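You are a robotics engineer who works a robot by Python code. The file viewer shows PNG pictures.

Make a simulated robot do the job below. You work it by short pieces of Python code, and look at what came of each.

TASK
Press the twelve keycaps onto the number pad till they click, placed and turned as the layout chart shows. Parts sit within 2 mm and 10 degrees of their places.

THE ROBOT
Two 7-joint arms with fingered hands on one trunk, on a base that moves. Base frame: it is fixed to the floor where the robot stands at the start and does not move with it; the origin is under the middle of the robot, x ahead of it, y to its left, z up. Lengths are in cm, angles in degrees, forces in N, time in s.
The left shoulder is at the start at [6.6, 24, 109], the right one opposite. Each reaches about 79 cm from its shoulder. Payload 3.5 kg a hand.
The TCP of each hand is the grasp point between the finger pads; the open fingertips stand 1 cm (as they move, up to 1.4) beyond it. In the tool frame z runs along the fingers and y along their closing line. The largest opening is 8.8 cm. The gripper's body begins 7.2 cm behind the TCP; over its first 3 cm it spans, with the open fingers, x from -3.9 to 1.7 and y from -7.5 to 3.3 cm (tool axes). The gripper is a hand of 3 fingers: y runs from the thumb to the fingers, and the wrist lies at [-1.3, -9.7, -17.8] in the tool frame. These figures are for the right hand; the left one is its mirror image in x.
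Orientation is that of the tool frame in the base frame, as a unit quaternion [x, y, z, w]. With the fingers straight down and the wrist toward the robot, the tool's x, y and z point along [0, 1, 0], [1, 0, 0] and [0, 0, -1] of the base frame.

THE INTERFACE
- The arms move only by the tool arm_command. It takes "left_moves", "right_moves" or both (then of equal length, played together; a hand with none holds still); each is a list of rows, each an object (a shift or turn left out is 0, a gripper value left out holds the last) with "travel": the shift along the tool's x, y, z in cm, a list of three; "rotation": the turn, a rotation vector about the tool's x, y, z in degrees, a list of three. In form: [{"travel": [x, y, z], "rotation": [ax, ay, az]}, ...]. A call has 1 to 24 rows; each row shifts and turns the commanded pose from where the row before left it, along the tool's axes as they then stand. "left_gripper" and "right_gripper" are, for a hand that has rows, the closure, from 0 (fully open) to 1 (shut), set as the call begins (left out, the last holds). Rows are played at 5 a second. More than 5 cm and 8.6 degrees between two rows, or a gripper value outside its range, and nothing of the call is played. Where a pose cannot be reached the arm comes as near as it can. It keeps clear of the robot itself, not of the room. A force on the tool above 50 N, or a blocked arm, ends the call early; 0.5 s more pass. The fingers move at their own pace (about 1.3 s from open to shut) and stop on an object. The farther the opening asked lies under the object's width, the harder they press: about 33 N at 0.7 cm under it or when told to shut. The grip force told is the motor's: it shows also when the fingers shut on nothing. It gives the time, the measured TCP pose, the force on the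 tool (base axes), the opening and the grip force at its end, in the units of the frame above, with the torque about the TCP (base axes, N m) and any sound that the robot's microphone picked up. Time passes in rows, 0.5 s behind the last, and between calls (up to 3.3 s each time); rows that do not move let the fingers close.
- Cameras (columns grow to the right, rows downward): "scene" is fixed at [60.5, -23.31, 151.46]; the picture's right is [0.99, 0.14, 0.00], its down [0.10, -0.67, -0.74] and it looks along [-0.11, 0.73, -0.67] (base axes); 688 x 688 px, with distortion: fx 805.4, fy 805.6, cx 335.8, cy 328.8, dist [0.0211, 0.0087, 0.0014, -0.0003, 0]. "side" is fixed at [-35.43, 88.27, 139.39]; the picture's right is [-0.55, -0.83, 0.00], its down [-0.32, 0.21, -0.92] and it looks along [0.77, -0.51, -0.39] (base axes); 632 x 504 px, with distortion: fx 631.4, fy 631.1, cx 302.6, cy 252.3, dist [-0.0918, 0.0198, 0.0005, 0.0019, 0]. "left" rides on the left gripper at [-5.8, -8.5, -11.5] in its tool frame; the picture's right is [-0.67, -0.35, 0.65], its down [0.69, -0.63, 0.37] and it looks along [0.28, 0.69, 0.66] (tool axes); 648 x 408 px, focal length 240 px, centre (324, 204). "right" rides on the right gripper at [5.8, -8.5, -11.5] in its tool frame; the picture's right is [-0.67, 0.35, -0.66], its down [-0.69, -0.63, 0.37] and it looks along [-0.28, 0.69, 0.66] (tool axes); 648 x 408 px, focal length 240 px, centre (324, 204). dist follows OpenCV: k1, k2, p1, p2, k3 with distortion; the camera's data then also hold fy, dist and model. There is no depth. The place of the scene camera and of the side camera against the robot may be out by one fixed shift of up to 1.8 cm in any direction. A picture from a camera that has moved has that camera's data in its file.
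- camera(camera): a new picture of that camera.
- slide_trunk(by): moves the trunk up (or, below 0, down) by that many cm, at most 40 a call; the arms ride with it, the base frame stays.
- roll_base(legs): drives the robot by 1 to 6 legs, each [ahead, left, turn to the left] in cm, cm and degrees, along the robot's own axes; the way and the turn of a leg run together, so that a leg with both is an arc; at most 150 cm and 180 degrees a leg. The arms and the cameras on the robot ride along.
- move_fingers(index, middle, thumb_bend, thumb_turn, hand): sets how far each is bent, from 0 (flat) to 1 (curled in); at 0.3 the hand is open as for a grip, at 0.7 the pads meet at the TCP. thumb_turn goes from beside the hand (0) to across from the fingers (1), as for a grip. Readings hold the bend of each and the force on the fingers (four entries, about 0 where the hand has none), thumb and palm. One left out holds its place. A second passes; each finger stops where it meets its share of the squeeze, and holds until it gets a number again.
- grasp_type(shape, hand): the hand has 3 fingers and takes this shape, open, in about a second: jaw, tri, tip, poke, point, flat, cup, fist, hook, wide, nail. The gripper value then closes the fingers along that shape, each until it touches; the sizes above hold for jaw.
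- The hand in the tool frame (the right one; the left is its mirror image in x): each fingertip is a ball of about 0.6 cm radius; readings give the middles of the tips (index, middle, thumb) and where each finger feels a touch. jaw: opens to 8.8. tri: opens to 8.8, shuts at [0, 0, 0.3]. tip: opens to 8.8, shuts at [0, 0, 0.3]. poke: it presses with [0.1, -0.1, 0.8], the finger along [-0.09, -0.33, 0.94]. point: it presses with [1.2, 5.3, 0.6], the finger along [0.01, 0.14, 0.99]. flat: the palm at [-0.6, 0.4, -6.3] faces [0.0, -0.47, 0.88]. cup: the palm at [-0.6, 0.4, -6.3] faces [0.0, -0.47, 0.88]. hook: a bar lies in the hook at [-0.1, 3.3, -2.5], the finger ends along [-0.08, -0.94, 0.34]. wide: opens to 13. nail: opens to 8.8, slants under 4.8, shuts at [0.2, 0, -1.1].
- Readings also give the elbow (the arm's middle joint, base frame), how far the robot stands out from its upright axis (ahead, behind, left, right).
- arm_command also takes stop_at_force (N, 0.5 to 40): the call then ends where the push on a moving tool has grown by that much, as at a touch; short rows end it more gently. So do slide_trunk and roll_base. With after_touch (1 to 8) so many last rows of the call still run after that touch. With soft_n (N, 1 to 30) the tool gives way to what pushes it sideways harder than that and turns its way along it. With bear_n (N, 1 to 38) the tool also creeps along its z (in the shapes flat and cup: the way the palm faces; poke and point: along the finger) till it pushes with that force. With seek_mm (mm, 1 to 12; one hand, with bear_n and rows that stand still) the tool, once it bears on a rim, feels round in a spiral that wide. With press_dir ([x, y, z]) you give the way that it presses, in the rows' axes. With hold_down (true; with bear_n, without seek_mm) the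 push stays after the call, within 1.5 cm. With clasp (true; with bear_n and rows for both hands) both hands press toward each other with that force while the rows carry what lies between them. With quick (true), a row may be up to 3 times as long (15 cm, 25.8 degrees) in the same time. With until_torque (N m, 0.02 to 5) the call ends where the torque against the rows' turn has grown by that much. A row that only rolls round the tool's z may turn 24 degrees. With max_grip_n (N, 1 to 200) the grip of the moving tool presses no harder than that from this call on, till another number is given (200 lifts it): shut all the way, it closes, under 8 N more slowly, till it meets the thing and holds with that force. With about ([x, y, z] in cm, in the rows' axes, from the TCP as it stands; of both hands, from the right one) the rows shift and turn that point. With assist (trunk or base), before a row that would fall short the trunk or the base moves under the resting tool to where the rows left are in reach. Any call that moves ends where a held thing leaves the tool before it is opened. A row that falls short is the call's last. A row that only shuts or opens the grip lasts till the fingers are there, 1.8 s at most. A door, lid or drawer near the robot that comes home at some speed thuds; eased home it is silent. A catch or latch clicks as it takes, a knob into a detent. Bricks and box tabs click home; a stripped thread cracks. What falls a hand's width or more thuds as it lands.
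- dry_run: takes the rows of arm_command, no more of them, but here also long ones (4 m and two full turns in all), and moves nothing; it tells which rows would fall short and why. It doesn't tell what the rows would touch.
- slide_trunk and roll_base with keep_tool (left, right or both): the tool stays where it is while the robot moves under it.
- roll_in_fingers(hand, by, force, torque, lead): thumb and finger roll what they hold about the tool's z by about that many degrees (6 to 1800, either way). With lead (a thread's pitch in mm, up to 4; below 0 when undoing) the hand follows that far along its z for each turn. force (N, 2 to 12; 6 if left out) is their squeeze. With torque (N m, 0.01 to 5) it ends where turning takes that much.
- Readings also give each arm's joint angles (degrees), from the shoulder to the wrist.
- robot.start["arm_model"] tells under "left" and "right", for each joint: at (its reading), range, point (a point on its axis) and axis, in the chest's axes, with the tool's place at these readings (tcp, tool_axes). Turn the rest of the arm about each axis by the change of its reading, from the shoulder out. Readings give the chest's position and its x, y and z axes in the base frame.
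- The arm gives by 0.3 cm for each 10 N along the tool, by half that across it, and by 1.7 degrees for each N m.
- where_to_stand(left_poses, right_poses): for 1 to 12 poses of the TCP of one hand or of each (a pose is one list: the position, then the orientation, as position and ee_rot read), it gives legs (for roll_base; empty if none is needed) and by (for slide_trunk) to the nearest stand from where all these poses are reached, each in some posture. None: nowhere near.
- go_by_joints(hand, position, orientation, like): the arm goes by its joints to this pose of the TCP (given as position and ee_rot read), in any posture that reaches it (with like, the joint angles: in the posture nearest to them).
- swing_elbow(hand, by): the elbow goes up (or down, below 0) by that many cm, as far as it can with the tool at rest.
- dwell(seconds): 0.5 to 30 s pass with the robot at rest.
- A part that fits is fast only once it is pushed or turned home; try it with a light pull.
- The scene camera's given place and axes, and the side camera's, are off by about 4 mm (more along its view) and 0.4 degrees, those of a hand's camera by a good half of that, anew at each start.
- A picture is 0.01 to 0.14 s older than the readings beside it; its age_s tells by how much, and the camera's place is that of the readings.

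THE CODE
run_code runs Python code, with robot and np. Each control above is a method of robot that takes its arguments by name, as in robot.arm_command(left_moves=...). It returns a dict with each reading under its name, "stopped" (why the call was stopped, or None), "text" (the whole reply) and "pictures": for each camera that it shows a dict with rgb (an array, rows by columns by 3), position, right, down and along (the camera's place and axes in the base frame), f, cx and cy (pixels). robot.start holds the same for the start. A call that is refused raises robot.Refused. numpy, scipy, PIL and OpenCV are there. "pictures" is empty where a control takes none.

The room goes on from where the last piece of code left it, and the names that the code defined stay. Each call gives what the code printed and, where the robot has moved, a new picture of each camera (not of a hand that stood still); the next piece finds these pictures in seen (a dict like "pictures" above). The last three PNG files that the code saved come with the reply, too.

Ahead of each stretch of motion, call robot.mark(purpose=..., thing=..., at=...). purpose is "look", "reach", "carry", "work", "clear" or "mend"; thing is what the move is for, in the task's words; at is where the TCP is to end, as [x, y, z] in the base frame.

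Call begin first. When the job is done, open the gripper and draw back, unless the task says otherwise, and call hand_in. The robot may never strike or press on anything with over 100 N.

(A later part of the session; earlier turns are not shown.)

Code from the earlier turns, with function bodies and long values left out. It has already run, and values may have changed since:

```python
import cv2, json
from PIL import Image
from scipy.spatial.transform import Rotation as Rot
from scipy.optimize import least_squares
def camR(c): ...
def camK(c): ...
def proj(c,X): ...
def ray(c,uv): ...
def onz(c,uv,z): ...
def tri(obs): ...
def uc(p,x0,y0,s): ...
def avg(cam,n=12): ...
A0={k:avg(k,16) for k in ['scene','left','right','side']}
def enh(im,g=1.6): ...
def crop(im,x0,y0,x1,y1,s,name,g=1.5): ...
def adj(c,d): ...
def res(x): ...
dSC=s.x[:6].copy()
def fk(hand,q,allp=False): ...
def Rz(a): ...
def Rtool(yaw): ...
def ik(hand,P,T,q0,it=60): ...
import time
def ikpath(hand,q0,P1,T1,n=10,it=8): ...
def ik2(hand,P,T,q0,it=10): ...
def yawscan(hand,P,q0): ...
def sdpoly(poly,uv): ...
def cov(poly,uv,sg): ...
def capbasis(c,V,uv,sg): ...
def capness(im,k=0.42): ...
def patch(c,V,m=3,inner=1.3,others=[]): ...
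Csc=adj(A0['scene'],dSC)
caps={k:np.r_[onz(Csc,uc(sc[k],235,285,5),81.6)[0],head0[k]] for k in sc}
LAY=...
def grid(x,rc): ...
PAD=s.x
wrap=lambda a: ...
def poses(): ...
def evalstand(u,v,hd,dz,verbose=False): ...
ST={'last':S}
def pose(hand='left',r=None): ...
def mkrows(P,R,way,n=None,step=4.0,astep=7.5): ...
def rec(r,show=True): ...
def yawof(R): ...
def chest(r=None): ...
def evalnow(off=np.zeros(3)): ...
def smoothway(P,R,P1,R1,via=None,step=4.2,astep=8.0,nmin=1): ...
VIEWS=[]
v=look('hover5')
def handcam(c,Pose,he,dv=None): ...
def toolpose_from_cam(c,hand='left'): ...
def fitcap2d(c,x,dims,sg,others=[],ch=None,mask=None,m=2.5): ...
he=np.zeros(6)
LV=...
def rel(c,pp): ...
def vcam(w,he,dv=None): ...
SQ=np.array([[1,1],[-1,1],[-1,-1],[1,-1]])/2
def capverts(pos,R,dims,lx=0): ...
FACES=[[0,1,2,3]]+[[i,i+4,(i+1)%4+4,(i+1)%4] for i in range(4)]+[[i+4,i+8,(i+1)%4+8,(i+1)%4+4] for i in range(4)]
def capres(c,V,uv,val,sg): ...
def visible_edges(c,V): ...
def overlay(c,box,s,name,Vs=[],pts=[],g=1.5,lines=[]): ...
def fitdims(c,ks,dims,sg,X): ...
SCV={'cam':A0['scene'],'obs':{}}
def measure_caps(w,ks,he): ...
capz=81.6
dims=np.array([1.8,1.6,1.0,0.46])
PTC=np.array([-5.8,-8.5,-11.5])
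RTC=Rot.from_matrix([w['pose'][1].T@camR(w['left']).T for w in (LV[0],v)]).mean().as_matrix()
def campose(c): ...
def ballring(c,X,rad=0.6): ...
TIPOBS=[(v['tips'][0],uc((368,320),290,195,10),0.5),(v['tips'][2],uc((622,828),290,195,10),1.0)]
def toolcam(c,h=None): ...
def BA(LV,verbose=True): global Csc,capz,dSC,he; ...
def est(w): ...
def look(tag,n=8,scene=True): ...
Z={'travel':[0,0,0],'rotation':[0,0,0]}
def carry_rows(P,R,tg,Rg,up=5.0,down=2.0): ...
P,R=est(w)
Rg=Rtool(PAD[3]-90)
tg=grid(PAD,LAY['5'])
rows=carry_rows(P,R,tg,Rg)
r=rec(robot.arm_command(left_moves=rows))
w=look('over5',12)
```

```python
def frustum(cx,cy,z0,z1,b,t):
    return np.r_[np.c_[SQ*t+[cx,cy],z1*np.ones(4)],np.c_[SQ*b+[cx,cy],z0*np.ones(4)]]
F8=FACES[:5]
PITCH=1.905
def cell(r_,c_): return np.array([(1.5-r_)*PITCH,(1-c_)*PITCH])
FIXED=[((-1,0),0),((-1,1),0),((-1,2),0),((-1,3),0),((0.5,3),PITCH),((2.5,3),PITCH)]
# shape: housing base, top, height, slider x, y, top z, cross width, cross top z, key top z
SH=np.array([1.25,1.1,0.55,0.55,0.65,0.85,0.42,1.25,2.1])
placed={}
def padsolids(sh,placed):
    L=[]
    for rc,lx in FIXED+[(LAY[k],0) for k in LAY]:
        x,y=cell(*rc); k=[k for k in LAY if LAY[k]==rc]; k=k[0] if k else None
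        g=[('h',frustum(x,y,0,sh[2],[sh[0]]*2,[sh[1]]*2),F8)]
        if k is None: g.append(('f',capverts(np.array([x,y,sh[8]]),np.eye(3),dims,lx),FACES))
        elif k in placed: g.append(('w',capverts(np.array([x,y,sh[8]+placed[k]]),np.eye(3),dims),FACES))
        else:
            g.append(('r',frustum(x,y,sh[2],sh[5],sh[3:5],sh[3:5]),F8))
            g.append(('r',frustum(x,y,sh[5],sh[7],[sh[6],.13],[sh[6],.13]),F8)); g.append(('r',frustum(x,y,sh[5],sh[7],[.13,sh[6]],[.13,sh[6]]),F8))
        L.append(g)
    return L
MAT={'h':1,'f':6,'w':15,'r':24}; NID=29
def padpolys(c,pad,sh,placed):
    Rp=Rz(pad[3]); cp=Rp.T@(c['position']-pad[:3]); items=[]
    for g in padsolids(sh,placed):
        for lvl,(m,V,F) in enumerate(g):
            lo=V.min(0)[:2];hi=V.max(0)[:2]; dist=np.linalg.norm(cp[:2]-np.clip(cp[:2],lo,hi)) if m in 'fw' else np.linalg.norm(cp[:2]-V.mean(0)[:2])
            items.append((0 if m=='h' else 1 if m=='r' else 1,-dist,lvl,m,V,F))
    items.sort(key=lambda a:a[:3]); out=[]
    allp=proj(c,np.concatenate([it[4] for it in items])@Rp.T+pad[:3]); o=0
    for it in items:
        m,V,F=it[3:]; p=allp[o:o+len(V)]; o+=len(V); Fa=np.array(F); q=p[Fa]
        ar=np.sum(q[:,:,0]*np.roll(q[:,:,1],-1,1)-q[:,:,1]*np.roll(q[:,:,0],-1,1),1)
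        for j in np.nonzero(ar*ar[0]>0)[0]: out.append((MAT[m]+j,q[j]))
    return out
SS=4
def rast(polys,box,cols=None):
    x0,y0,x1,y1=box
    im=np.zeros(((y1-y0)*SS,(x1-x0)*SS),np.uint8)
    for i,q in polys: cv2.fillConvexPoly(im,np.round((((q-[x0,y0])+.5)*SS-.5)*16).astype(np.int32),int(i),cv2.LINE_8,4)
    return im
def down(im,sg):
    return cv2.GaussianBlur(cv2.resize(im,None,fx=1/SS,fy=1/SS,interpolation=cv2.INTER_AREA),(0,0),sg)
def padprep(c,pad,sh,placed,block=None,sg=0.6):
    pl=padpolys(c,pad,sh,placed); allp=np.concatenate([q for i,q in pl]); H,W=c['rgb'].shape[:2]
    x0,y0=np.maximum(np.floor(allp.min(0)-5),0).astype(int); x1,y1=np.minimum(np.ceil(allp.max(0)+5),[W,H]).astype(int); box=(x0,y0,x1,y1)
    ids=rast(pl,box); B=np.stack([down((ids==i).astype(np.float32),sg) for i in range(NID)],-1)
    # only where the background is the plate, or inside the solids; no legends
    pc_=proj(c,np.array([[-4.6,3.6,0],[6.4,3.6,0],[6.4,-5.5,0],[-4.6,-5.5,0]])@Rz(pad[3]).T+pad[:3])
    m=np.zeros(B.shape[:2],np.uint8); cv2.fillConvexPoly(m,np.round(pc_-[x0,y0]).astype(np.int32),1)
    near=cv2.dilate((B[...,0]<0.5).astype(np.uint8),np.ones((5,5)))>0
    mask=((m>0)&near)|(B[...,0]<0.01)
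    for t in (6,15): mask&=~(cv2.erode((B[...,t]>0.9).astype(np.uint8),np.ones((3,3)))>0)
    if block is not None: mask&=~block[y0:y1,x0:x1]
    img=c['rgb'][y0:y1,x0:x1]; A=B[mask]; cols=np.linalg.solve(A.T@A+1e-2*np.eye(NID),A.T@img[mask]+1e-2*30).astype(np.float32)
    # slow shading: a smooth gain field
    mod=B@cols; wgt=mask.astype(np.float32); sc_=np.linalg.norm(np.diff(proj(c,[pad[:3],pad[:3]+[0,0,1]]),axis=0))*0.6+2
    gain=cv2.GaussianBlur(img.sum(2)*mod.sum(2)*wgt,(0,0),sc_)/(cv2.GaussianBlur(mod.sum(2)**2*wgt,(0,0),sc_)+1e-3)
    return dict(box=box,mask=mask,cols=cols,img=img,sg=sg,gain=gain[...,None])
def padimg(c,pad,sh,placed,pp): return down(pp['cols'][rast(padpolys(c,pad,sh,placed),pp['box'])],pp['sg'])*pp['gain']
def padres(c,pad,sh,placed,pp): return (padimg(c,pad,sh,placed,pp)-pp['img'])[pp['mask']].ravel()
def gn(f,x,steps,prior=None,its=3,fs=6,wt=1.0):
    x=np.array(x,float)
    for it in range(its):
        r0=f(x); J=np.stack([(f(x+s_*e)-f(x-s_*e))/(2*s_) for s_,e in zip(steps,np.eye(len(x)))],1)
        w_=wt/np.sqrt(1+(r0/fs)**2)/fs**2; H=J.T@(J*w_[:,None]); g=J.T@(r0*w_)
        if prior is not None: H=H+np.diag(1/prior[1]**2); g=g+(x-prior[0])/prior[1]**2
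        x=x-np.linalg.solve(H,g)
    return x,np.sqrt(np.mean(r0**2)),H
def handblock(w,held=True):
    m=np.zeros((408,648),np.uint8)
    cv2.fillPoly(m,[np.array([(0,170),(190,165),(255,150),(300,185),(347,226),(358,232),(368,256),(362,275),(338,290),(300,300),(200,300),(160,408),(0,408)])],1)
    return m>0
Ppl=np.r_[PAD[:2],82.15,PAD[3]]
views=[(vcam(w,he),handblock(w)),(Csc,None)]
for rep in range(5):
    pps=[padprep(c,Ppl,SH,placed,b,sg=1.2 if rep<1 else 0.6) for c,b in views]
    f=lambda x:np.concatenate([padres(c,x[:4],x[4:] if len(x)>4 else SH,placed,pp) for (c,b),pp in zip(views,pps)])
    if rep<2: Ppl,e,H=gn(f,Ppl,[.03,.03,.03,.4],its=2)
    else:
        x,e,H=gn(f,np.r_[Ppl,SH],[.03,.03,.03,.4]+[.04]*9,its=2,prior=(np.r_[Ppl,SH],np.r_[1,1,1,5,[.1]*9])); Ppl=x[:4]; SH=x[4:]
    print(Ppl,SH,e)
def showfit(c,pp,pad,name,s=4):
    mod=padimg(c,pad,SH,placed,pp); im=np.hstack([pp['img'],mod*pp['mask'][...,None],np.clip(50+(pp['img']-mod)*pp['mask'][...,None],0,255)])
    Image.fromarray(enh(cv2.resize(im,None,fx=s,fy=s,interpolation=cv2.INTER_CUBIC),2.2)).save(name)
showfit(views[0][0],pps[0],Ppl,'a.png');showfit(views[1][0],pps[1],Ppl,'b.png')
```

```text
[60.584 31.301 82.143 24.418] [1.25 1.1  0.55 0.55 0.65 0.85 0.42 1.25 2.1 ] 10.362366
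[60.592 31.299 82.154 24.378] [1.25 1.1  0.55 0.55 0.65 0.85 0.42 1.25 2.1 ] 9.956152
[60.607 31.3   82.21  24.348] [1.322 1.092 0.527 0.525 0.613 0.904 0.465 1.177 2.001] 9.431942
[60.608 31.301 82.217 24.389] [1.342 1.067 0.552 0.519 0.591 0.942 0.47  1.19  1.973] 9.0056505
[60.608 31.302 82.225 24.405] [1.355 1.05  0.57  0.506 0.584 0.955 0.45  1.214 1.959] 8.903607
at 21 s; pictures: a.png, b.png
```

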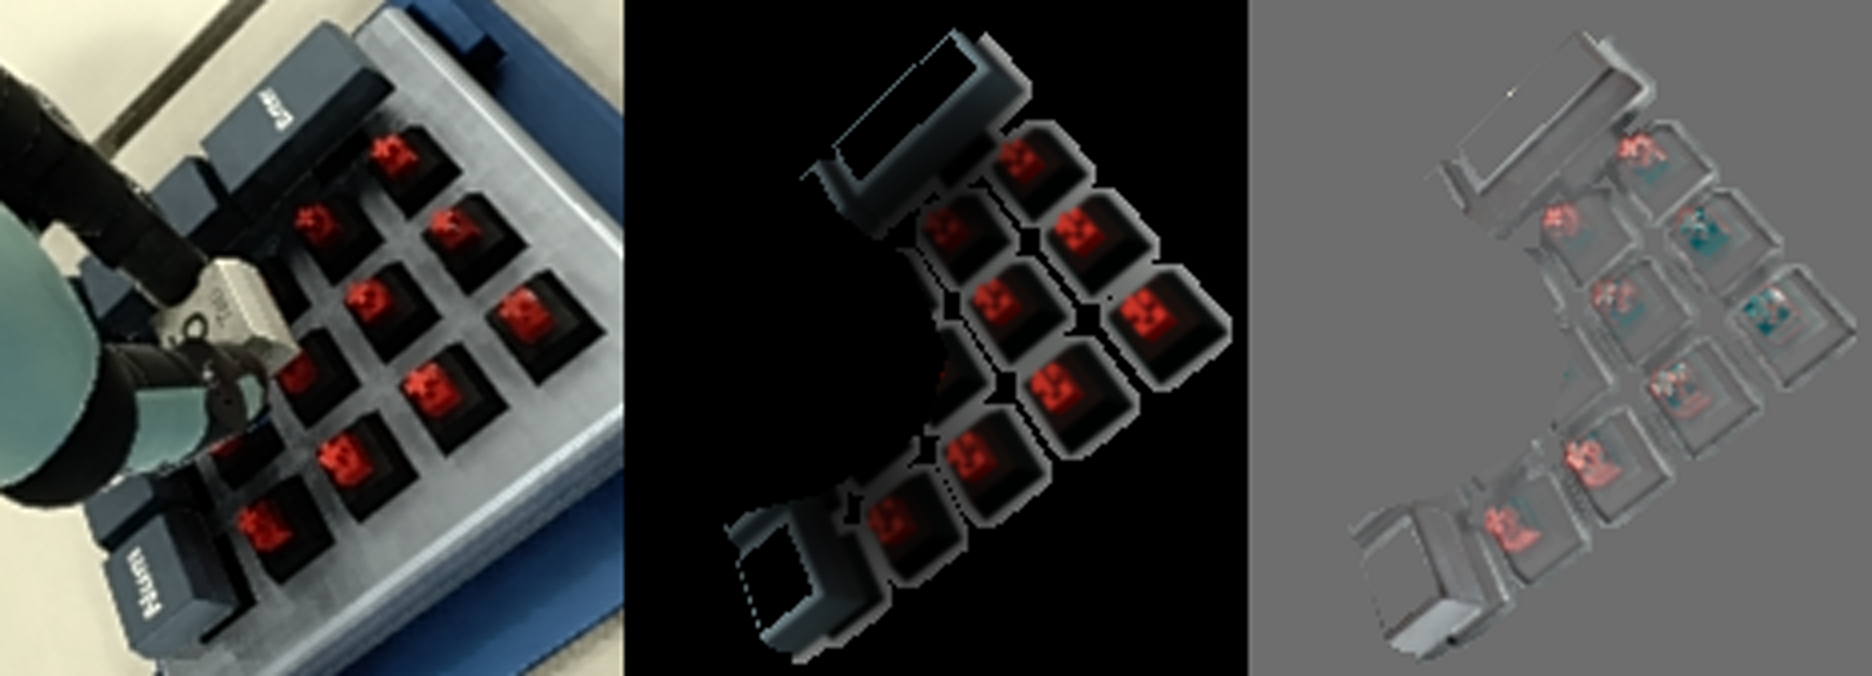

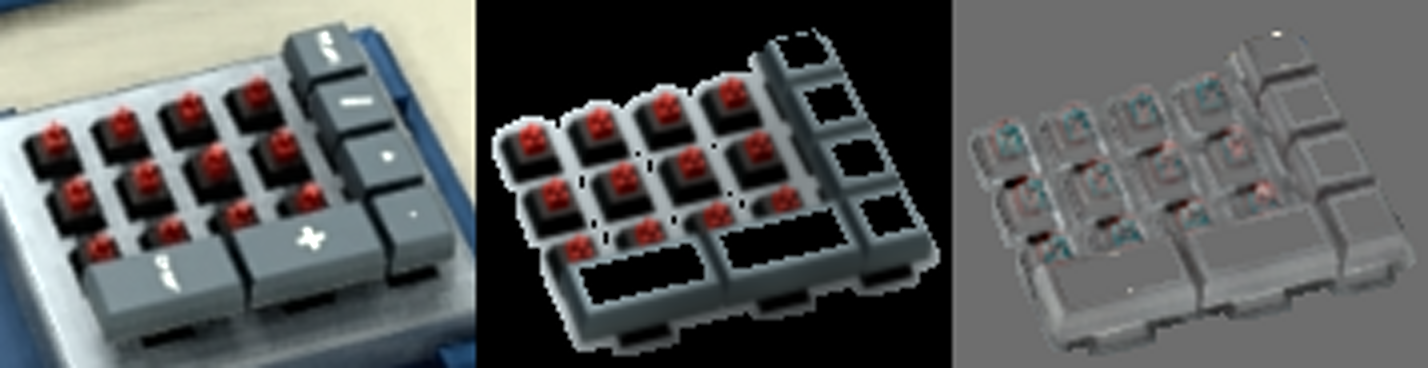

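```python
def padprep(c,pad,sh,placed,block=None,sg=0.5):
    pl=padpolys(c,pad,sh,placed); allp=np.concatenate([q for i,q in pl]); H,W=c['rgb'].shape[:2]
    x0,y0=np.maximum(np.floor(allp.min(0)-6),0).astype(int); x1,y1=np.minimum(np.ceil(allp.max(0)+6),[W,H]).astype(int); box=(x0,y0,x1,y1)
    ids=rast(pl,box); B=np.stack([down((ids==i).astype(np.float32),sg) for i in range(NID)],-1)
    near=cv2.dilate((B[...,0]<0.5).astype(np.uint8),np.ones((7,7)))>0
    mask=near.copy()
    for t in (6,15): mask&=~(cv2.erode((B[...,t]>0.9).astype(np.uint8),np.ones((5,5)))>0)
    if block is not None: mask&=~block[y0:y1,x0:x1]
    img=c['rgb'][y0:y1,x0:x1].astype(np.float32)
    # every face colour may drift slowly over the picture
    sc_=np.linalg.norm(np.diff(proj(c,[pad[:3],pad[:3]+Rz(pad[3])[:,0]]),axis=0))*0.35+1.5
    A=B[mask]; cols=np.linalg.solve(A.T@A+1e-2*np.eye(NID),A.T@img[mask]+1e-2*30).astype(np.float32)
    C=np.broadcast_to(cols,B.shape[:2]+cols.shape).copy(); act=[i for i in range(NID) if B[...,i][mask].sum()>1]
    for it in range(2):
        for i in act:
            rs=img-np.einsum('yxi,yxic->yxc',B,C) if i==act[0] else rs
            wg=(B[...,i]**4*mask).astype(np.float32); s2=sc_*(0.5 if i==0 else 1.3)
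            d=cv2.GaussianBlur(rs*wg[...,None],(0,0),s2)/(cv2.GaussianBlur(wg,(0,0),s2)[...,None]+0.01)
            C[:,:,i]+=d; rs=rs-d*B[...,i][...,None]
    Cs=np.repeat(np.repeat(np.arange(B.shape[0]*B.shape[1]).reshape(B.shape[:2])*NID,SS,0),SS,1)
    return dict(box=box,mask=mask,C=C.reshape(-1,3),idx=Cs,img=img,sg=sg)
def padimg(c,pad,sh,placed,pp): return down(pp['C'][pp['idx']+rast(padpolys(c,pad,sh,placed),pp['box'])],pp['sg'])
def rast(polys,box,cols=None):
    x0,y0,x1,y1=box
    im=np.zeros(((y1-y0)*SS,(x1-x0)*SS),np.uint8)
    for i,q in polys:
        q=((q-[x0,y0])+.5)*SS-.5; cen=q.mean(0); d=q-cen; n=np.linalg.norm(d,axis=1)[:,None]
        cv2.fillConvexPoly(im,np.round((cen+d*np.maximum(1-0.6/(n+1e-6),0))*16).astype(np.int32),int(i),cv2.LINE_8,4)
    return im
W5=w
views=[(vcam(W5,he),handblock(W5)),(Csc,None),(vcam(LV[3],he,LV[3]['dv']),handblock(v)),(vcam(LV[2],he,LV[2]['dv']),None)]
t0=time.time()
for rep in range(7):
    pps=[padprep(c,Ppl,SH,placed,b,sg=0.5) for c,b in views]
    f=lambda x:np.concatenate([padres(adj(c,np.r_[x[13:16]*(i==0),0,0,0]),x[:4],x[4:13],placed,pp) for i,((c,b),pp) in enumerate(zip(views,pps))])
    x0_=np.r_[Ppl,SH,dv5] if rep else np.r_[Ppl,SH,0,0,0]
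    x,e,H=gn(f,x0_,[.02,.02,.02,.3]+[.04]*9+[.02]*3,its=2,prior=(np.r_[Ppl,SH,0,0,0],np.r_[1,1,1,5,[.1]*9,.05,.05,.04]),wt=0.1); Ppl=x[:4]; SH=x[4:13]; dv5=x[13:]
    print(Ppl,SH,dv5,e)
print(time.time()-t0)
def padlines(pad,sh,placed,cs=None):
    L=[]
    for g in padsolids(sh,placed):
        for m,V,F in g:
            V=V@Rz(pad[3]).T+pad[:3]
            L.append(V[[0,1,2,3,0]])
            if m!='r': L.append(V[-4:][[0,1,2,3,0]])
    return L
_=overlay(adj(views[0][0],np.r_[dv5,0,0,0]),(305,168,450,340),8,'a.png',lines=padlines(Ppl,SH,placed),g=2.2)
_=overlay(Csc,(360,412,495,510),10,'b.png',lines=padlines(Ppl,SH,placed),g=2)
```

```text
[60.599 31.254 82.27  24.434] [1.346 1.071 0.558 0.494 0.582 0.963 0.448 1.225 2.001] [ 0.026 -0.092 -0.053] 7.027843
[60.595 31.221 82.306 24.46 ] [1.337 1.067 0.568 0.49  0.593 0.971 0.445 1.245 2.008] [ 0.04  -0.129 -0.054] 6.105636
[60.591 31.21  82.325 24.468] [1.334 1.059 0.568 0.498 0.561 0.961 0.432 1.271 1.998] [ 0.044 -0.14  -0.057] 6.072696
[60.589 31.205 82.335 24.471] [1.335 1.056 0.565 0.499 0.532 0.95  0.432 1.29  1.989] [ 0.046 -0.146 -0.06 ] 6.063852
[60.589 31.204 82.338 24.486] [1.335 1.047 0.572 0.497 0.514 0.944 0.431 1.302 1.984] [ 0.048 -0.148 -0.066] 6.1497445
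[60.588 31.203 82.339 24.485] [1.334 1.042 0.579 0.494 0.507 0.941 0.436 1.309 1.982] [ 0.048 -0.148 -0.067] 6.14999
[60.587 31.203 82.343 24.479] [1.335 1.041 0.579 0.494 0.483 0.929 0.433 1.31  1.978] [ 0.052 -0.153 -0.074] 6.167882
61.225038051605225
at 21 s; pictures: a.png, b.png
```

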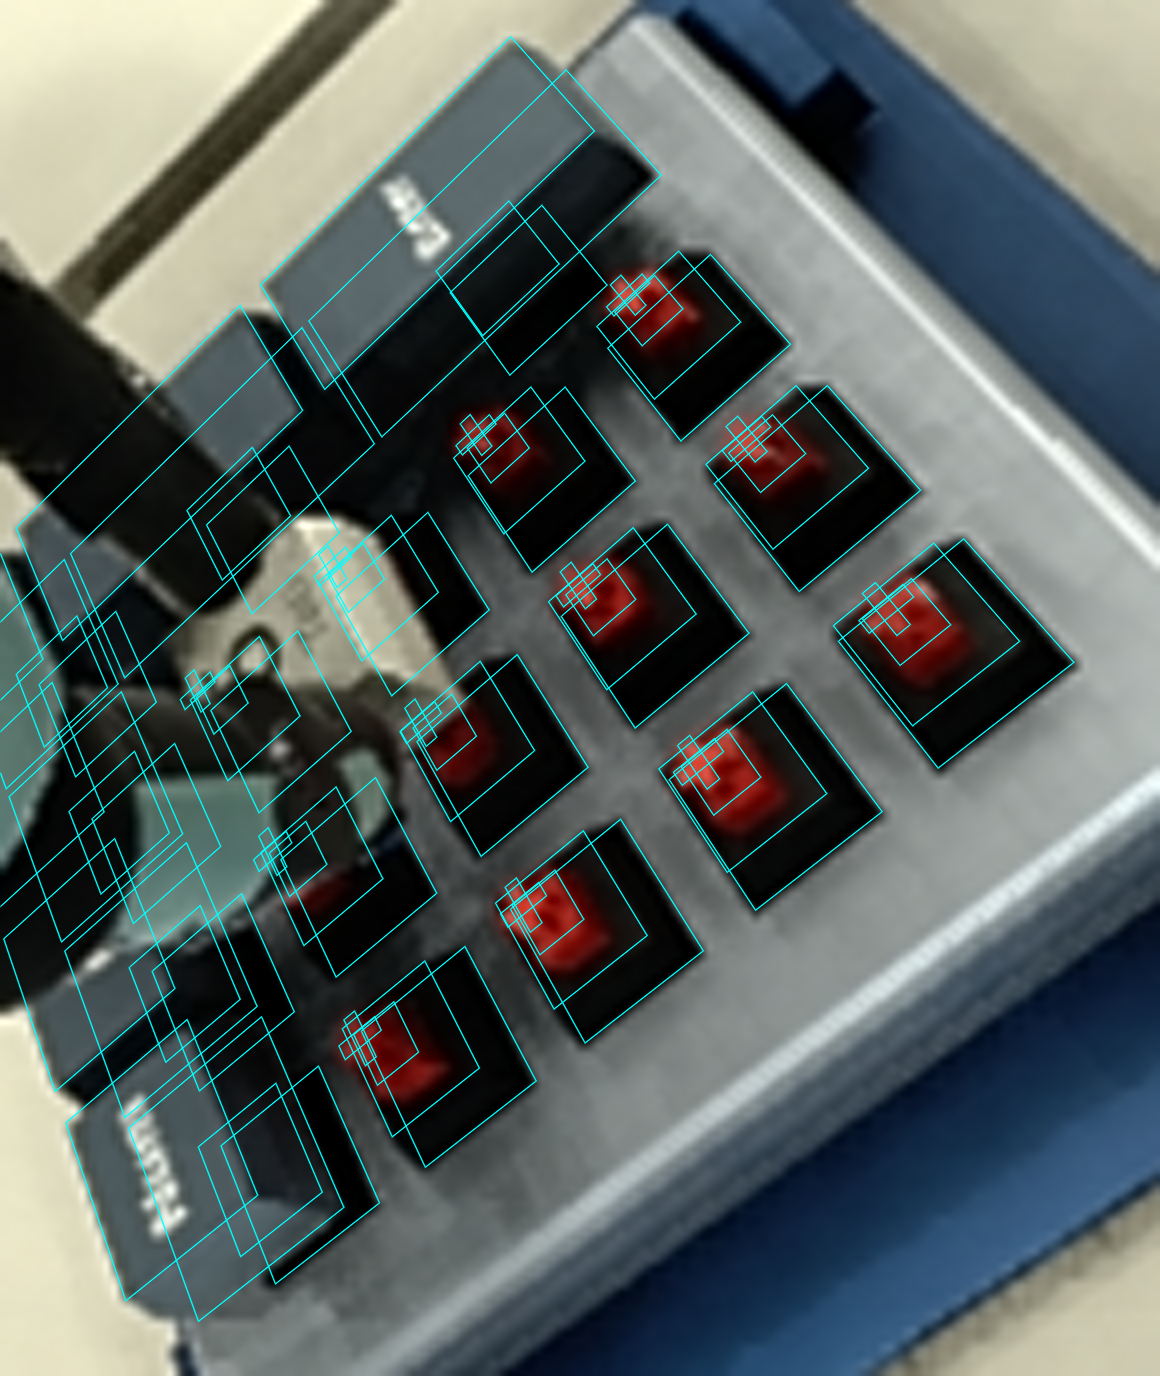

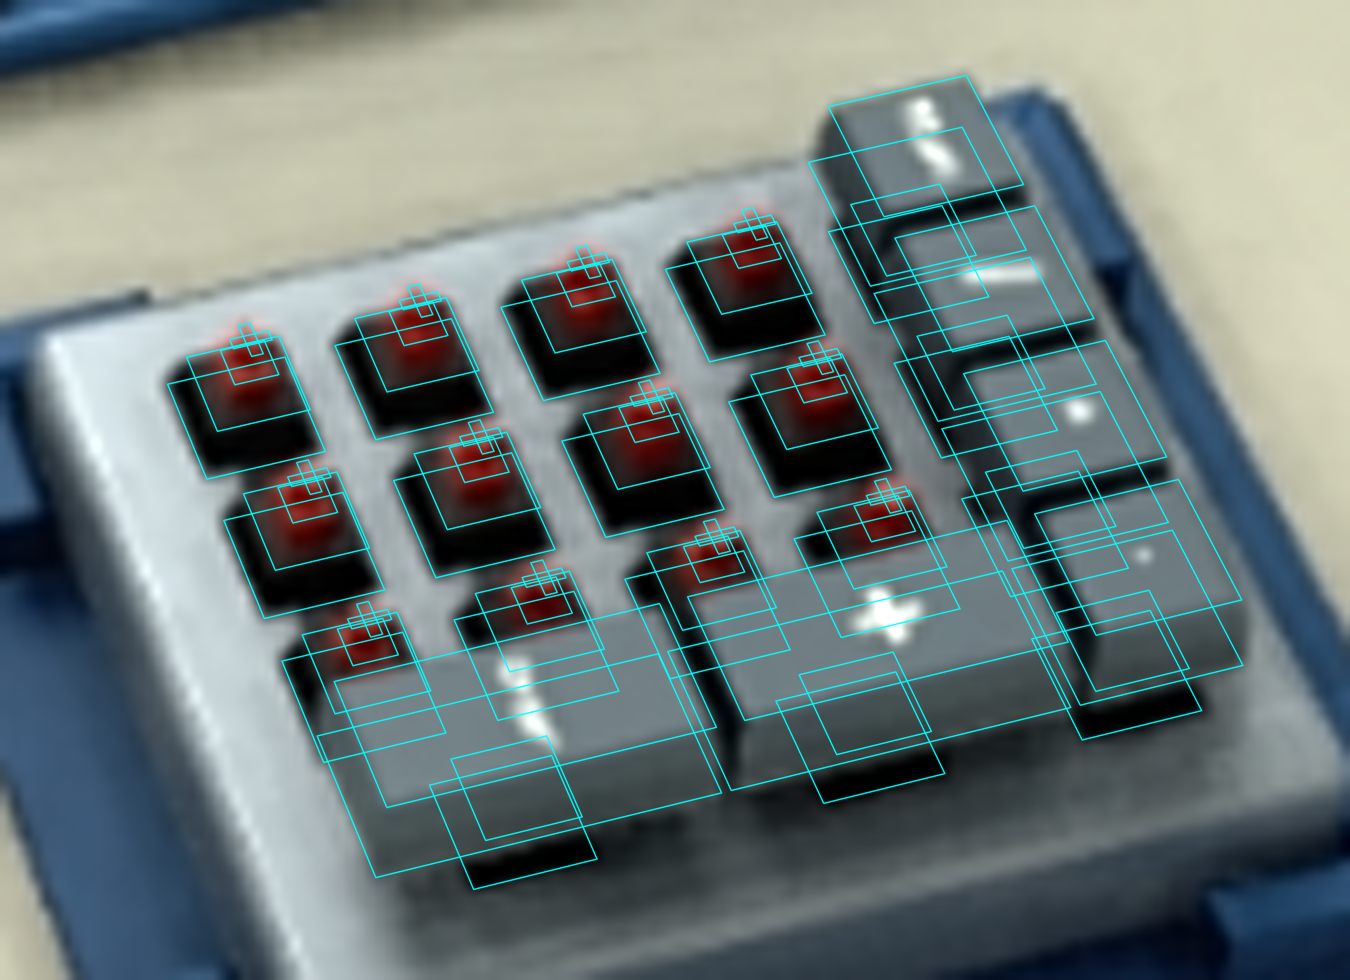

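```python
SH=np.array([1.34,1.04,0.58,0.5,0.5,0.94,0.43,1.31,1.98]); NID=38
def cappolys(c,V,base=29):
    p=proj(c,V); q=p[np.array(FACES)]
    ar=np.sum(q[:,:,0]*np.roll(q[:,:,1],-1,1)-q[:,:,1]*np.roll(q[:,:,0],-1,1),1)
    return [(base+j,q[j]) for j in np.nonzero(ar*ar[0]>0)[0]]
def prep(c,pl,box,block=None,sg=0.5,sc_=5,focus=None,inner=5):
    x0,y0,x1,y1=box
    ids=rast(pl,box); act=list(np.unique(ids)); B=np.stack([down((ids==i).astype(np.float32),sg) for i in act],-1)
    fg=sum(B[...,j] for j,i in enumerate(act) if (i>0 if focus is None else i in focus))
    mask=cv2.dilate((fg>0.5).astype(np.uint8),np.ones((7,7)))>0
    for t in (6,15,29):
        if t in act: mask&=~(cv2.erode((B[...,act.index(t)]>0.9).astype(np.uint8),np.ones((inner,inner)))>0)
    if block is not None: mask&=~block[y0:y1,x0:x1]
    img=c['rgb'][y0:y1,x0:x1].astype(np.float32)
    A=B[mask]; cols=np.linalg.solve(A.T@A+1e-1*np.eye(len(act)),A.T@img[mask]+1e-1*30).astype(np.float32)
    C=np.full(B.shape[:2]+(NID,3),30,np.float32); C[:,:,act]=cols; rs=img-B@cols
    for it in range(2):
        for j,i in enumerate(act):
            wg=(B[...,j]**4*mask).astype(np.float32); s2=sc_*(0.5 if i==0 else 1.3)
            d=cv2.GaussianBlur(rs*wg[...,None],(0,0),s2)/(cv2.GaussianBlur(wg,(0,0),s2)[...,None]+0.01)
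            C[:,:,i]+=d; rs=rs-d*B[...,j][...,None]
    Cs=np.repeat(np.repeat(np.arange(B.shape[0]*B.shape[1]).reshape(B.shape[:2])*NID,SS,0),SS,1)
    return dict(box=box,mask=mask,C=C.reshape(-1,3),idx=Cs,img=img,sg=sg)
def synth(pl,pp): return down(pp['C'][pp['idx']+rast(pl,pp['box'])],pp['sg'])
def resid(pl,pp): return (synth(pl,pp)-pp['img'])[pp['mask']].ravel()
def bbox(pl,m=6,shape=(408,648)):
    allp=np.concatenate([q for i,q in pl]); a=np.maximum(np.floor(allp.min(0)-m),0).astype(int); b=np.minimum(np.ceil(allp.max(0)+m),shape[::-1]).astype(int); return (a[0],a[1],b[0],b[1])
def fingermask(w):
    """the two fingers as the hand camera sees them in a pinch, shifted with the tip readings"""
    ct=toolcam(w['left']); m=np.zeros((408,648),np.uint8)
    I=np.array([(-300,-200),(250,-10),(555,275),(550,322),(505,405),(452,448),(395,428),(295,340),(90,200),(-300,100)],float)
    T=np.array([(-300,100),(100,230),(250,525),(400,535),(465,545),(495,512),(560,525),(625,550),(700,562),(740,660),(740,750),(610,835),(300,930),(0,1000),(-300,1000)],float)
    for poly,i,ref in ((I,0,[0,1.07,.31]),(T,2,[.01,-1.24,.16])):
        d=proj(ct,w['tips'][i])[0]-proj(ct,ref)[0]
        cv2.fillPoly(m,[np.round((np.array([uc(p,290,205,11) for p in poly])+d)*16).astype(np.int32)],1,cv2.LINE_8,4)
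    cv2.fillPoly(m,[np.array([(0,170),(190,165),(255,150),(300,185),(300,300),(200,300),(160,408),(0,408)])],1)
    return cv2.dilate(m,np.ones((3,3)))>0
RCT=np.array([[1,0,0],[0,-1,0],[0,0,-1.]])   # cap axes in the tool frame, up to quarter turns
def heldV(x): return capverts(x[:3],Rot.from_rotvec(np.radians(x[3:6])).as_matrix()@RCT,dims)
def fitheld(w,x0,sd,bg=None,reps=3,show=None,xs=None):
    ct=toolcam(w['left']); blk=fingermask(w); x=np.array(x0 if xs is None else xs,float); bg=bg or []
    for rep in range(reps):
        pl=cappolys(ct,heldV(x)); box=bbox(pl,7); bgl=[(i,q) for i,q in bg if q[:,0].max()>box[0] and q[:,0].min()<box[2] and q[:,1].max()>box[1] and q[:,1].min()<box[3]]
        pp=prep(ct,bgl+pl,box,blk,0.55 if rep else 0.9,sc_=4,focus=range(29,38),inner=7)
        x,e,H=gn(lambda x:resid(bgl+cappolys(ct,heldV(x)),pp),x,[.02,.02,.02,1,1,1],prior=(np.array(x0,float),np.array(sd,float)),its=2,fs=4,wt=0.15)
    if show:
        a=overlay(ct,(315,222,375,282),12,None,[heldV(x)],g=2.4); b=overlay(dict(ct,rgb=ct['rgb']*np.where(blk,0.3,1)[...,None]),(315,222,375,282),12,None,g=2.4)
        Image.fromarray(np.hstack([a,b])).save(show)
    return x,e,np.sqrt(np.diag(np.linalg.inv(H)))
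G5=VIEWS[-2]; print(G5['tag'])
measure_caps(G5,['7','8','9','1','2','0','00','.'],he)
def localize_caps(w):
    kk=list(w['obs'])
    f=lambda dv:np.r_[((proj(vcam(w,he,dv),[caps[k][:3] for k in kk])-[w['obs'][k][0] for k in kk])/0.2).ravel(),dv/[.07,.07,.05,.1,.1,.1]]
    s=least_squares(f,np.zeros(6),loss='soft_l1',f_scale=2); w['dv']=s.x; return np.sqrt(np.mean(s.fun**2))
print(localize_caps(G5),G5['dv']); P,R=est(G5); x0=np.r_[R.T@(caps['5'][:3]-P),0,0,0]; print(x0)
print('on tray',fitheld(G5,x0,[.2,.2,.02,.5,.5,3],reps=5,show='a.png'))
print('on tray free',fitheld(G5,x0,[.2,.2,.2,4,4,3],reps=5))
W5['dv']=np.r_[dv5,0,0,0]; bg=padpolys(vcam(W5,he,W5['dv']),Ppl,SH,placed)
print('held',fitheld(W5,x0,[.2,.2,.03,2,2,3],bg,reps=5,show='b.png'))
print('held free',fitheld(W5,x0,[.2,.2,.2,4,4,3],bg,reps=5))
```

```text
grip5
0.2746149854921502 [ 0.001 -0.006  0.013  0.043 -0.013 -0.016]
[0.001 0.05  0.211 0.    0.    0.   ]
on tray (array([-0.008,  0.083,  0.216, -0.217, -0.038,  1.66 ]), np.float32(4.983485), array([0.009, 0.01 , 0.016, 0.36 , 0.397, 0.289]))
on tray free (array([-0.001,  0.006,  0.145, -1.213, -4.067,  0.596]), np.float32(4.814894), array([0.016, 0.031, 0.041, 0.609, 0.632, 0.354]))
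held (array([-0.011,  0.028,  0.221,  1.792, -3.562,  1.822]), np.float32(5.6846075), array([0.005, 0.009, 0.012, 0.341, 0.277, 0.164]))
held free (array([-0.018,  0.015,  0.201,  1.945, -3.495,  1.697]), np.float32(5.6923246), array([0.006, 0.009, 0.013, 0.339, 0.314, 0.159]))
at 21 s; pictures: a.png, b.png
```

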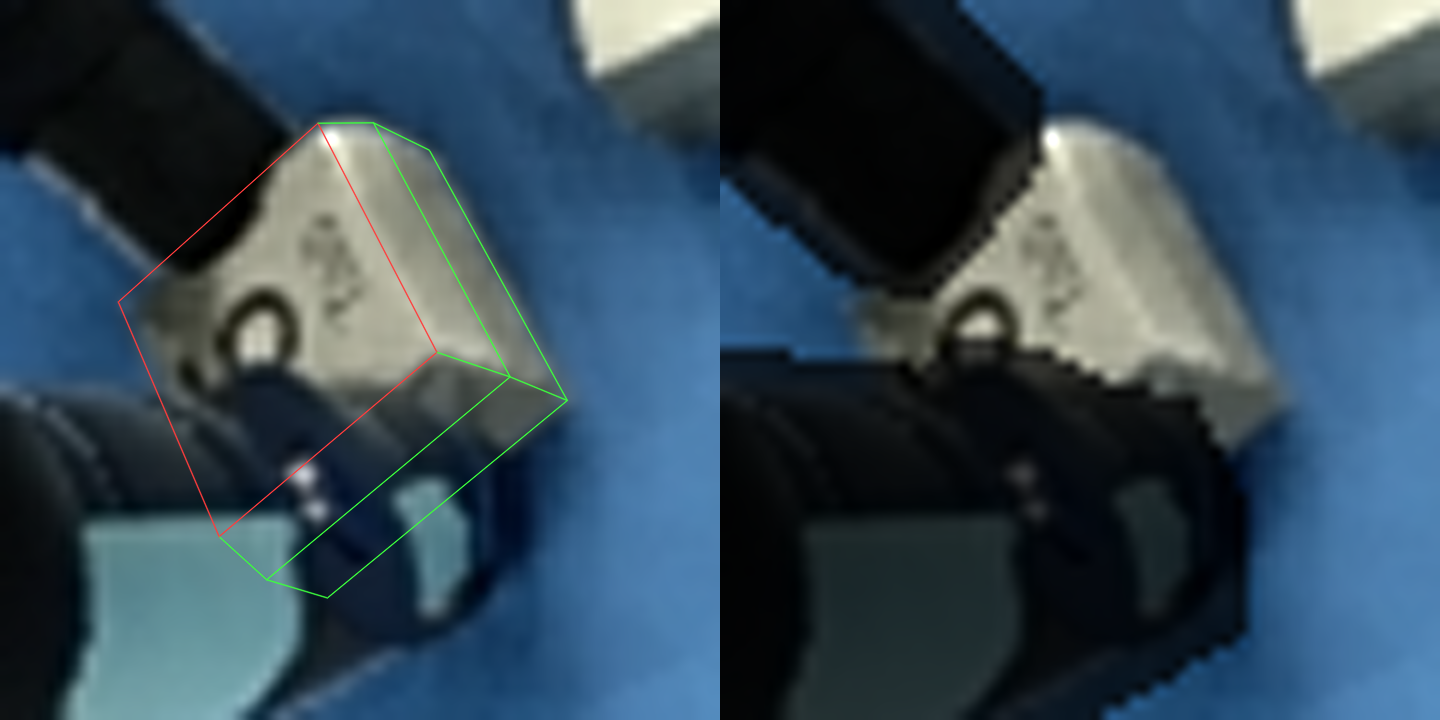

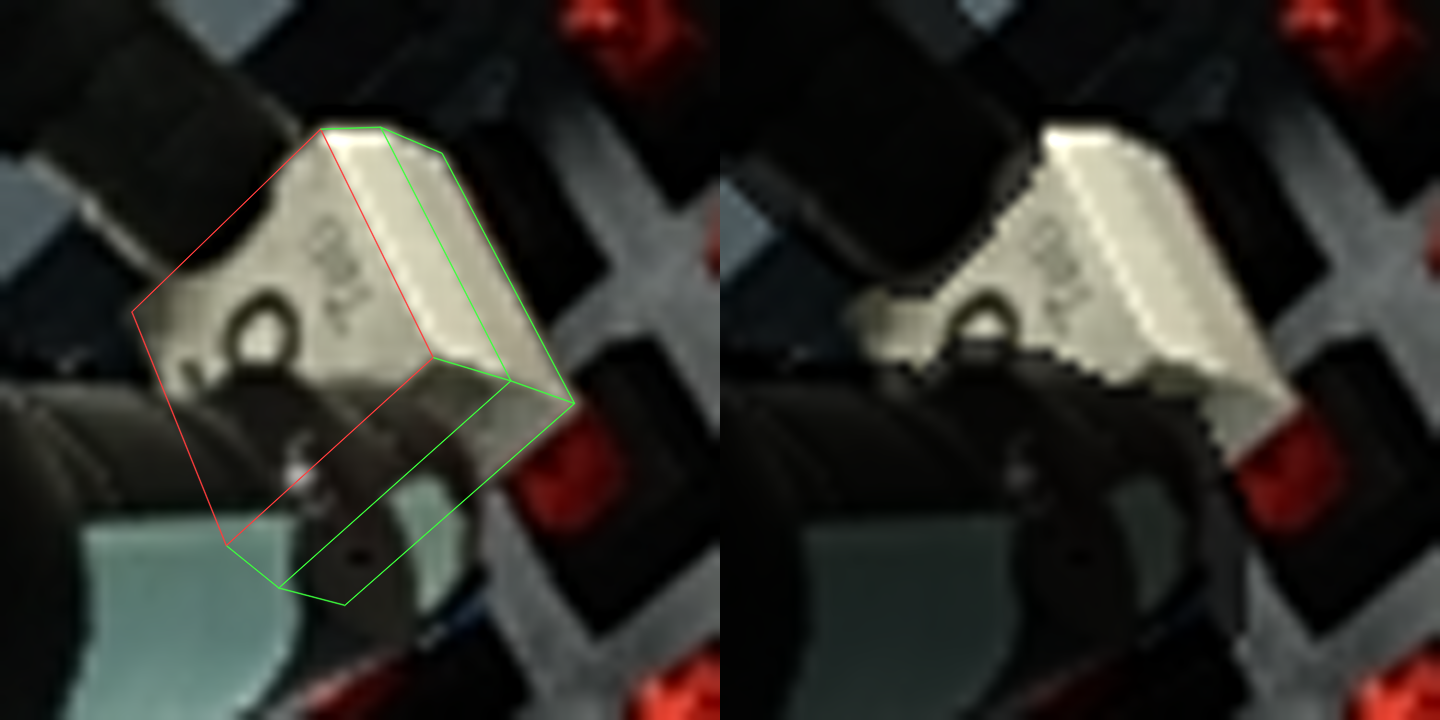

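```python
def seat(k,pad=None):
    pad=Ppl if pad is None else pad
    return pad[:3]+Rz(pad[3])@np.r_[cell(*LAY[k]),SH[8]-dims[2]]   # middle of the seated cap's underside
def heldbase(x): return x[:3]+Rot.from_rotvec(np.radians(x[3:6])).as_matrix()@[0,0,dims[2]]
def fitpad(w,reps=2,held=True,show=None):
    blk=handblock(w)|fingermask(w)
    if not held: blk=handblock(w)|fingermask(w)
    dv=w['dv'].copy()
    for rep in range(reps):
        pl=padpolys(vcam(w,he,dv),Ppl,SH,placed); pp=prep(w['left'],pl,bbox(pl),blk,0.5 if rep else 0.8,sc_=6)
        dv,e,H=gn(lambda d:resid(padpolys(vcam(w,he,d),Ppl,SH,placed),pp),dv,[.02,.02,.02,.2,.2,.2],prior=(np.zeros(6),np.array([.12,.12,.08,.1,.1,.15])),its=2,wt=0.1)
    w['dv']=dv; w['bg']=padpolys(vcam(w,he,dv),Ppl,SH,placed)
    if show:
        mod=synth(w['bg'],pp); im=np.hstack([pp['img'],mod*pp['mask'][...,None],np.clip(50+(pp['img']-mod)*pp['mask'][...,None],0,255)])
        Image.fromarray(enh(cv2.resize(im,None,fx=3,fy=3,interpolation=cv2.INTER_CUBIC),2.2)).save(show)
    return dv,e
t0=time.time(); print(fitpad(W5),time.time()-t0)
xh,e,sd_=fitheld(W5,x0,[.2,.1,.03,1,1.5,3],W5['bg'],reps=4); print(xh,heldbase(xh))
P,R=est(W5); print('tool',P,yawof(R),R[:,2])
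Rg=Rtool(Ppl[3]-90+xh[5]*0.7); hb=heldbase(xh)
tg=seat('5')+[0,0,0.55]-Rg@hb; print(tg,tg-P,yawof(Rg))
r=rec(robot.arm_command(left_moves=mkrows(P,R,[(tg+[0,0,0.4],Rg,1),(tg,Rg,1)]),stop_at_force=3))
w=look('near5',12); w['dv']=W5['dv'].copy(); print(fitpad(w,show='b.png'))
xh,e,sd_=fitheld(w,x0,[.2,.1,.03,1,1.5,3],w['bg'],reps=4,show='a.png',xs=xh); P,R=est(w); print(xh,'off',Rz(-Ppl[3])@(P+R@heldbase(xh)-seat('5')),yawof(R)-xh[5]+90-Ppl[3])
```

```text
(array([ 0.054, -0.183, -0.083,  0.032, -0.056,  0.009]), np.float32(4.683256)) 2.684431314468384
[-0.015  0.021  0.211  1.727 -3.449  1.704] [-0.074 -0.01   1.209]
tool [61.358 31.611 86.265] -65.5272004746591 [ 0.001 -0.002 -1.   ]
[61.525 31.621 85.082] [ 0.167  0.01  -1.182] -64.32793048013194
{'stopped': None, 't': 21.6, 'left_position': [61.62, 31.77, 85.25], 'left_ft_force': [0.0, -0.1, 0.5], 'left_grip_width': 1.15, 'left_grip_force': 9.8} yaw -64.23
(array([ 0.094, -0.173,  0.037,  0.049, -0.25 ,  0.012]), np.float32(4.689246))
[-0.007  0.037  0.232  1.864 -2.717  1.691] off [ 0.081 -0.023  0.546] -0.42582557181057723
at 22 s; pictures: scene, left, side, b.png, a.png
```

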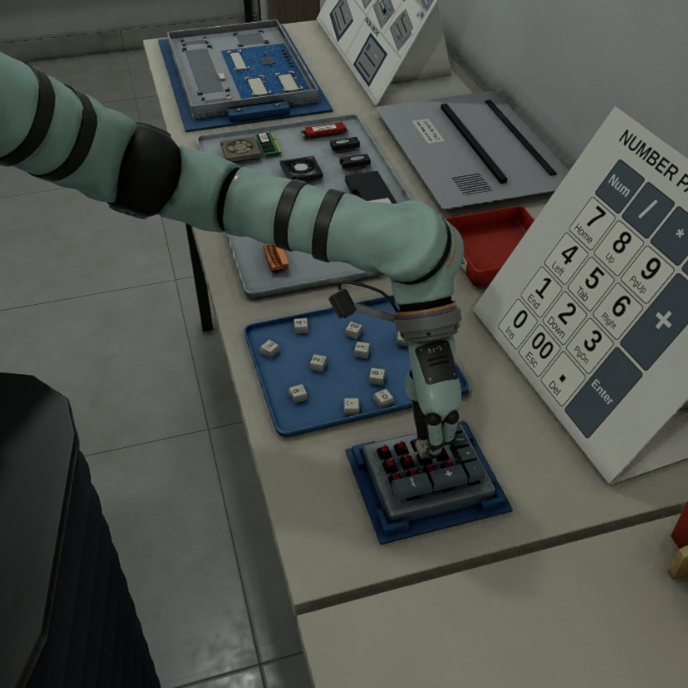

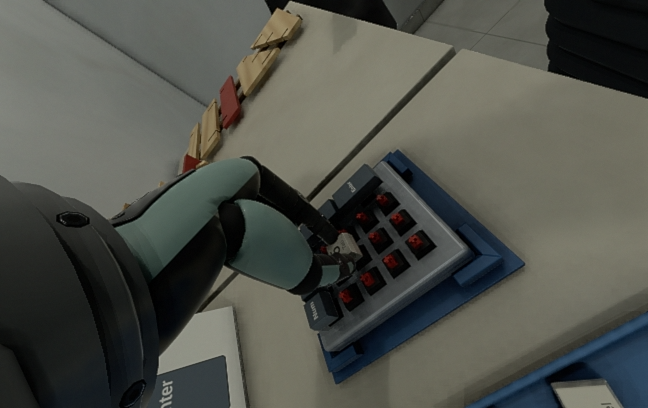

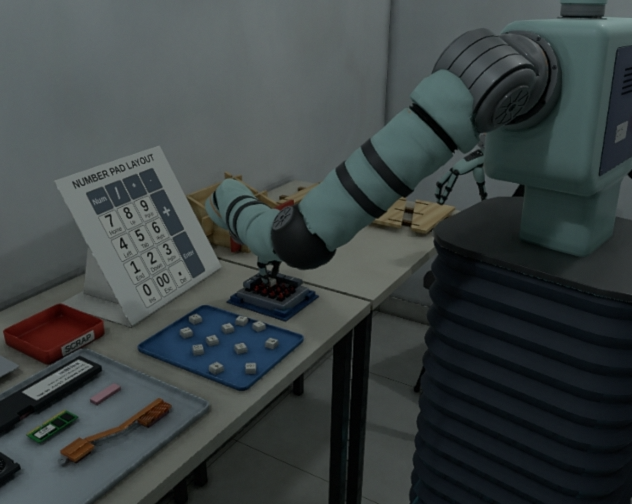

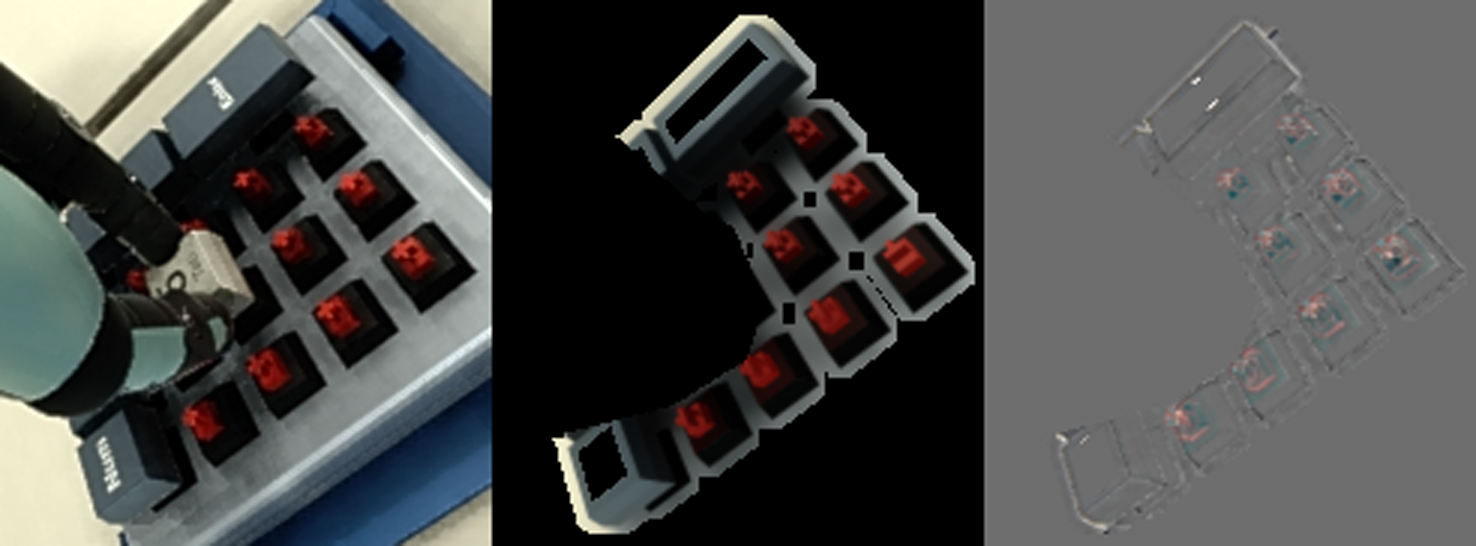

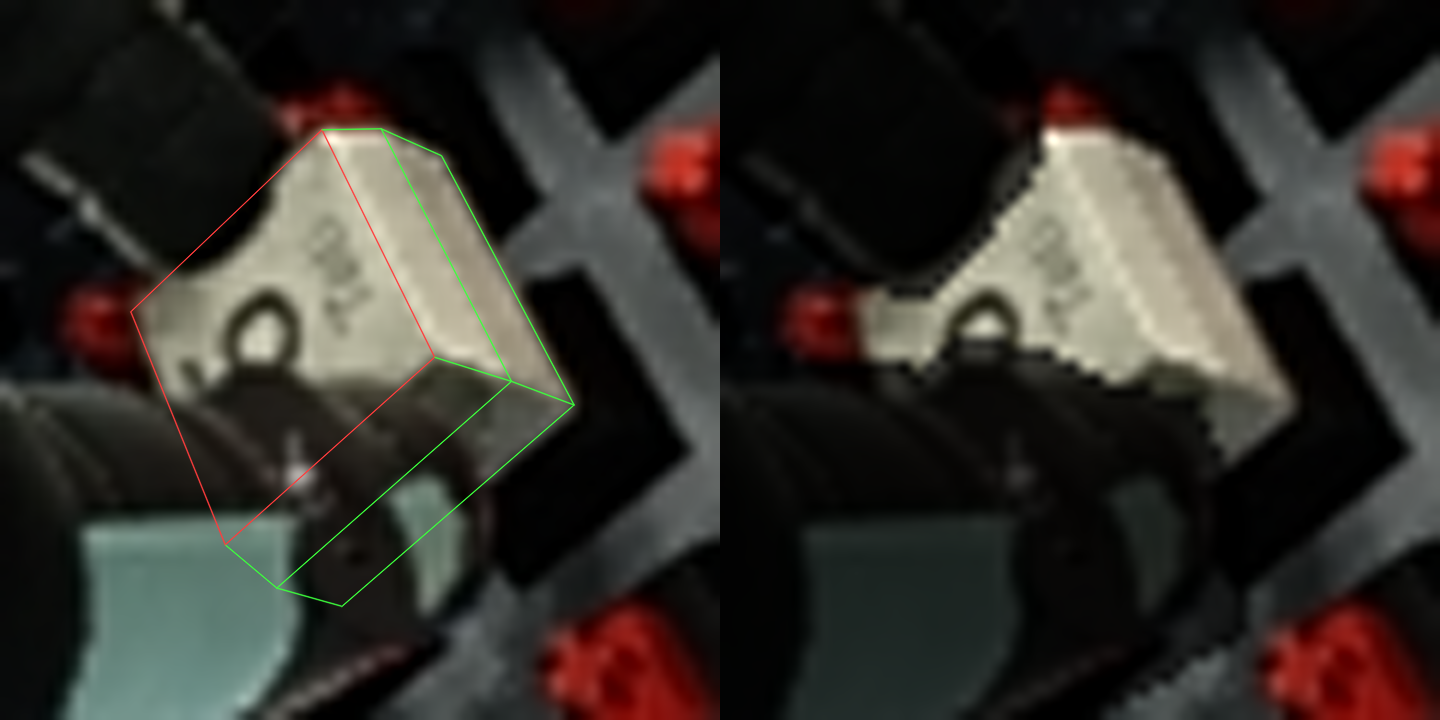

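```python
def brief(r):
    ST['last']=r
    extra=[l for l in r['text'].split('\n') if not l.startswith(('left_','right_','trunk','robot x','stands','chest','t:','left joints'))]
    print('t',r['t'],'stop',r['stopped'],'P',r['left_position'],'F',r['left_ft_force'],r.get('left_mean force'),'w',r['left_grip_width'],'g',r['left_grip_force'],'tips',r['left_fingertips'][0],r['left_fingertips'][2],'touch',r.get('left_touch'),r['left_finger forces'],extra)
    return r
def rel_rows(R,ds): return [{'travel':[float(a) for a in R.T@np.array(d,float)],'rotation':[0,0,0]} for d in ds]
off=P+R@heldbase(xh)-seat('5')
robot.mark(purpose='work',thing='keycap 5',at=[float(a) for a in P-off])
r=brief(robot.arm_command(left_moves=rel_rows(R,[[-off[0]*.9,-off[1]*.9,-0.08]]+[[0,0,-0.1]]*7+[[0,0,0]]*2),stop_at_force=4))
def state(k,tag,xs=None,show='a.png',sd=[.2,.15,.15,3,3,4]):
    w=look(tag,8); w['dv']=VIEWS[-2]['dv'].copy(); fitpad(w)
    x,e,_=fitheld(w,xs,sd,w['bg'],reps=3,show=show); P,R=est(w)
    print('tool',P,'held',x,'off',Rz(-Ppl[3])@(P+R@heldbase(x)-seat(k)),'fit',round(float(e),1)); return w,x
w,x1=state('5','touch5',xh)
```

```text
t 24.3 stop stopped in row 10 (left hand): the force on the tool changed by as much as was asked; the commanded pose now lies on the row's line, as far along as the tool got P [61.49, 31.76, 84.69] F [1.0, 0.7, 1.7] [-0.33, 1.36, 3.8] w 1.15 g 10.1 tips [0.0, 1.07, 0.31] [0.01, -1.24, 0.16] touch [[-0.03, 0.78, 0.4], None, [0.02, -0.79, 0.34]] [9.4, 0.1, 0.1, 0.0, 9.7, 0.1] ['heard: snap', "stopped in row 10 (left hand): the force on the tool changed by as much as was asked; the commanded pose now lies on the row's line, as far along as the tool got"]
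tool [61.48  31.631 84.567] held [ 0.006  0.041  0.241 -0.643 -2.011  1.766] off [ 0.011 -0.03   0.002] fit 5.0
at 24 s; pictures: scene, left, side, a.png
```

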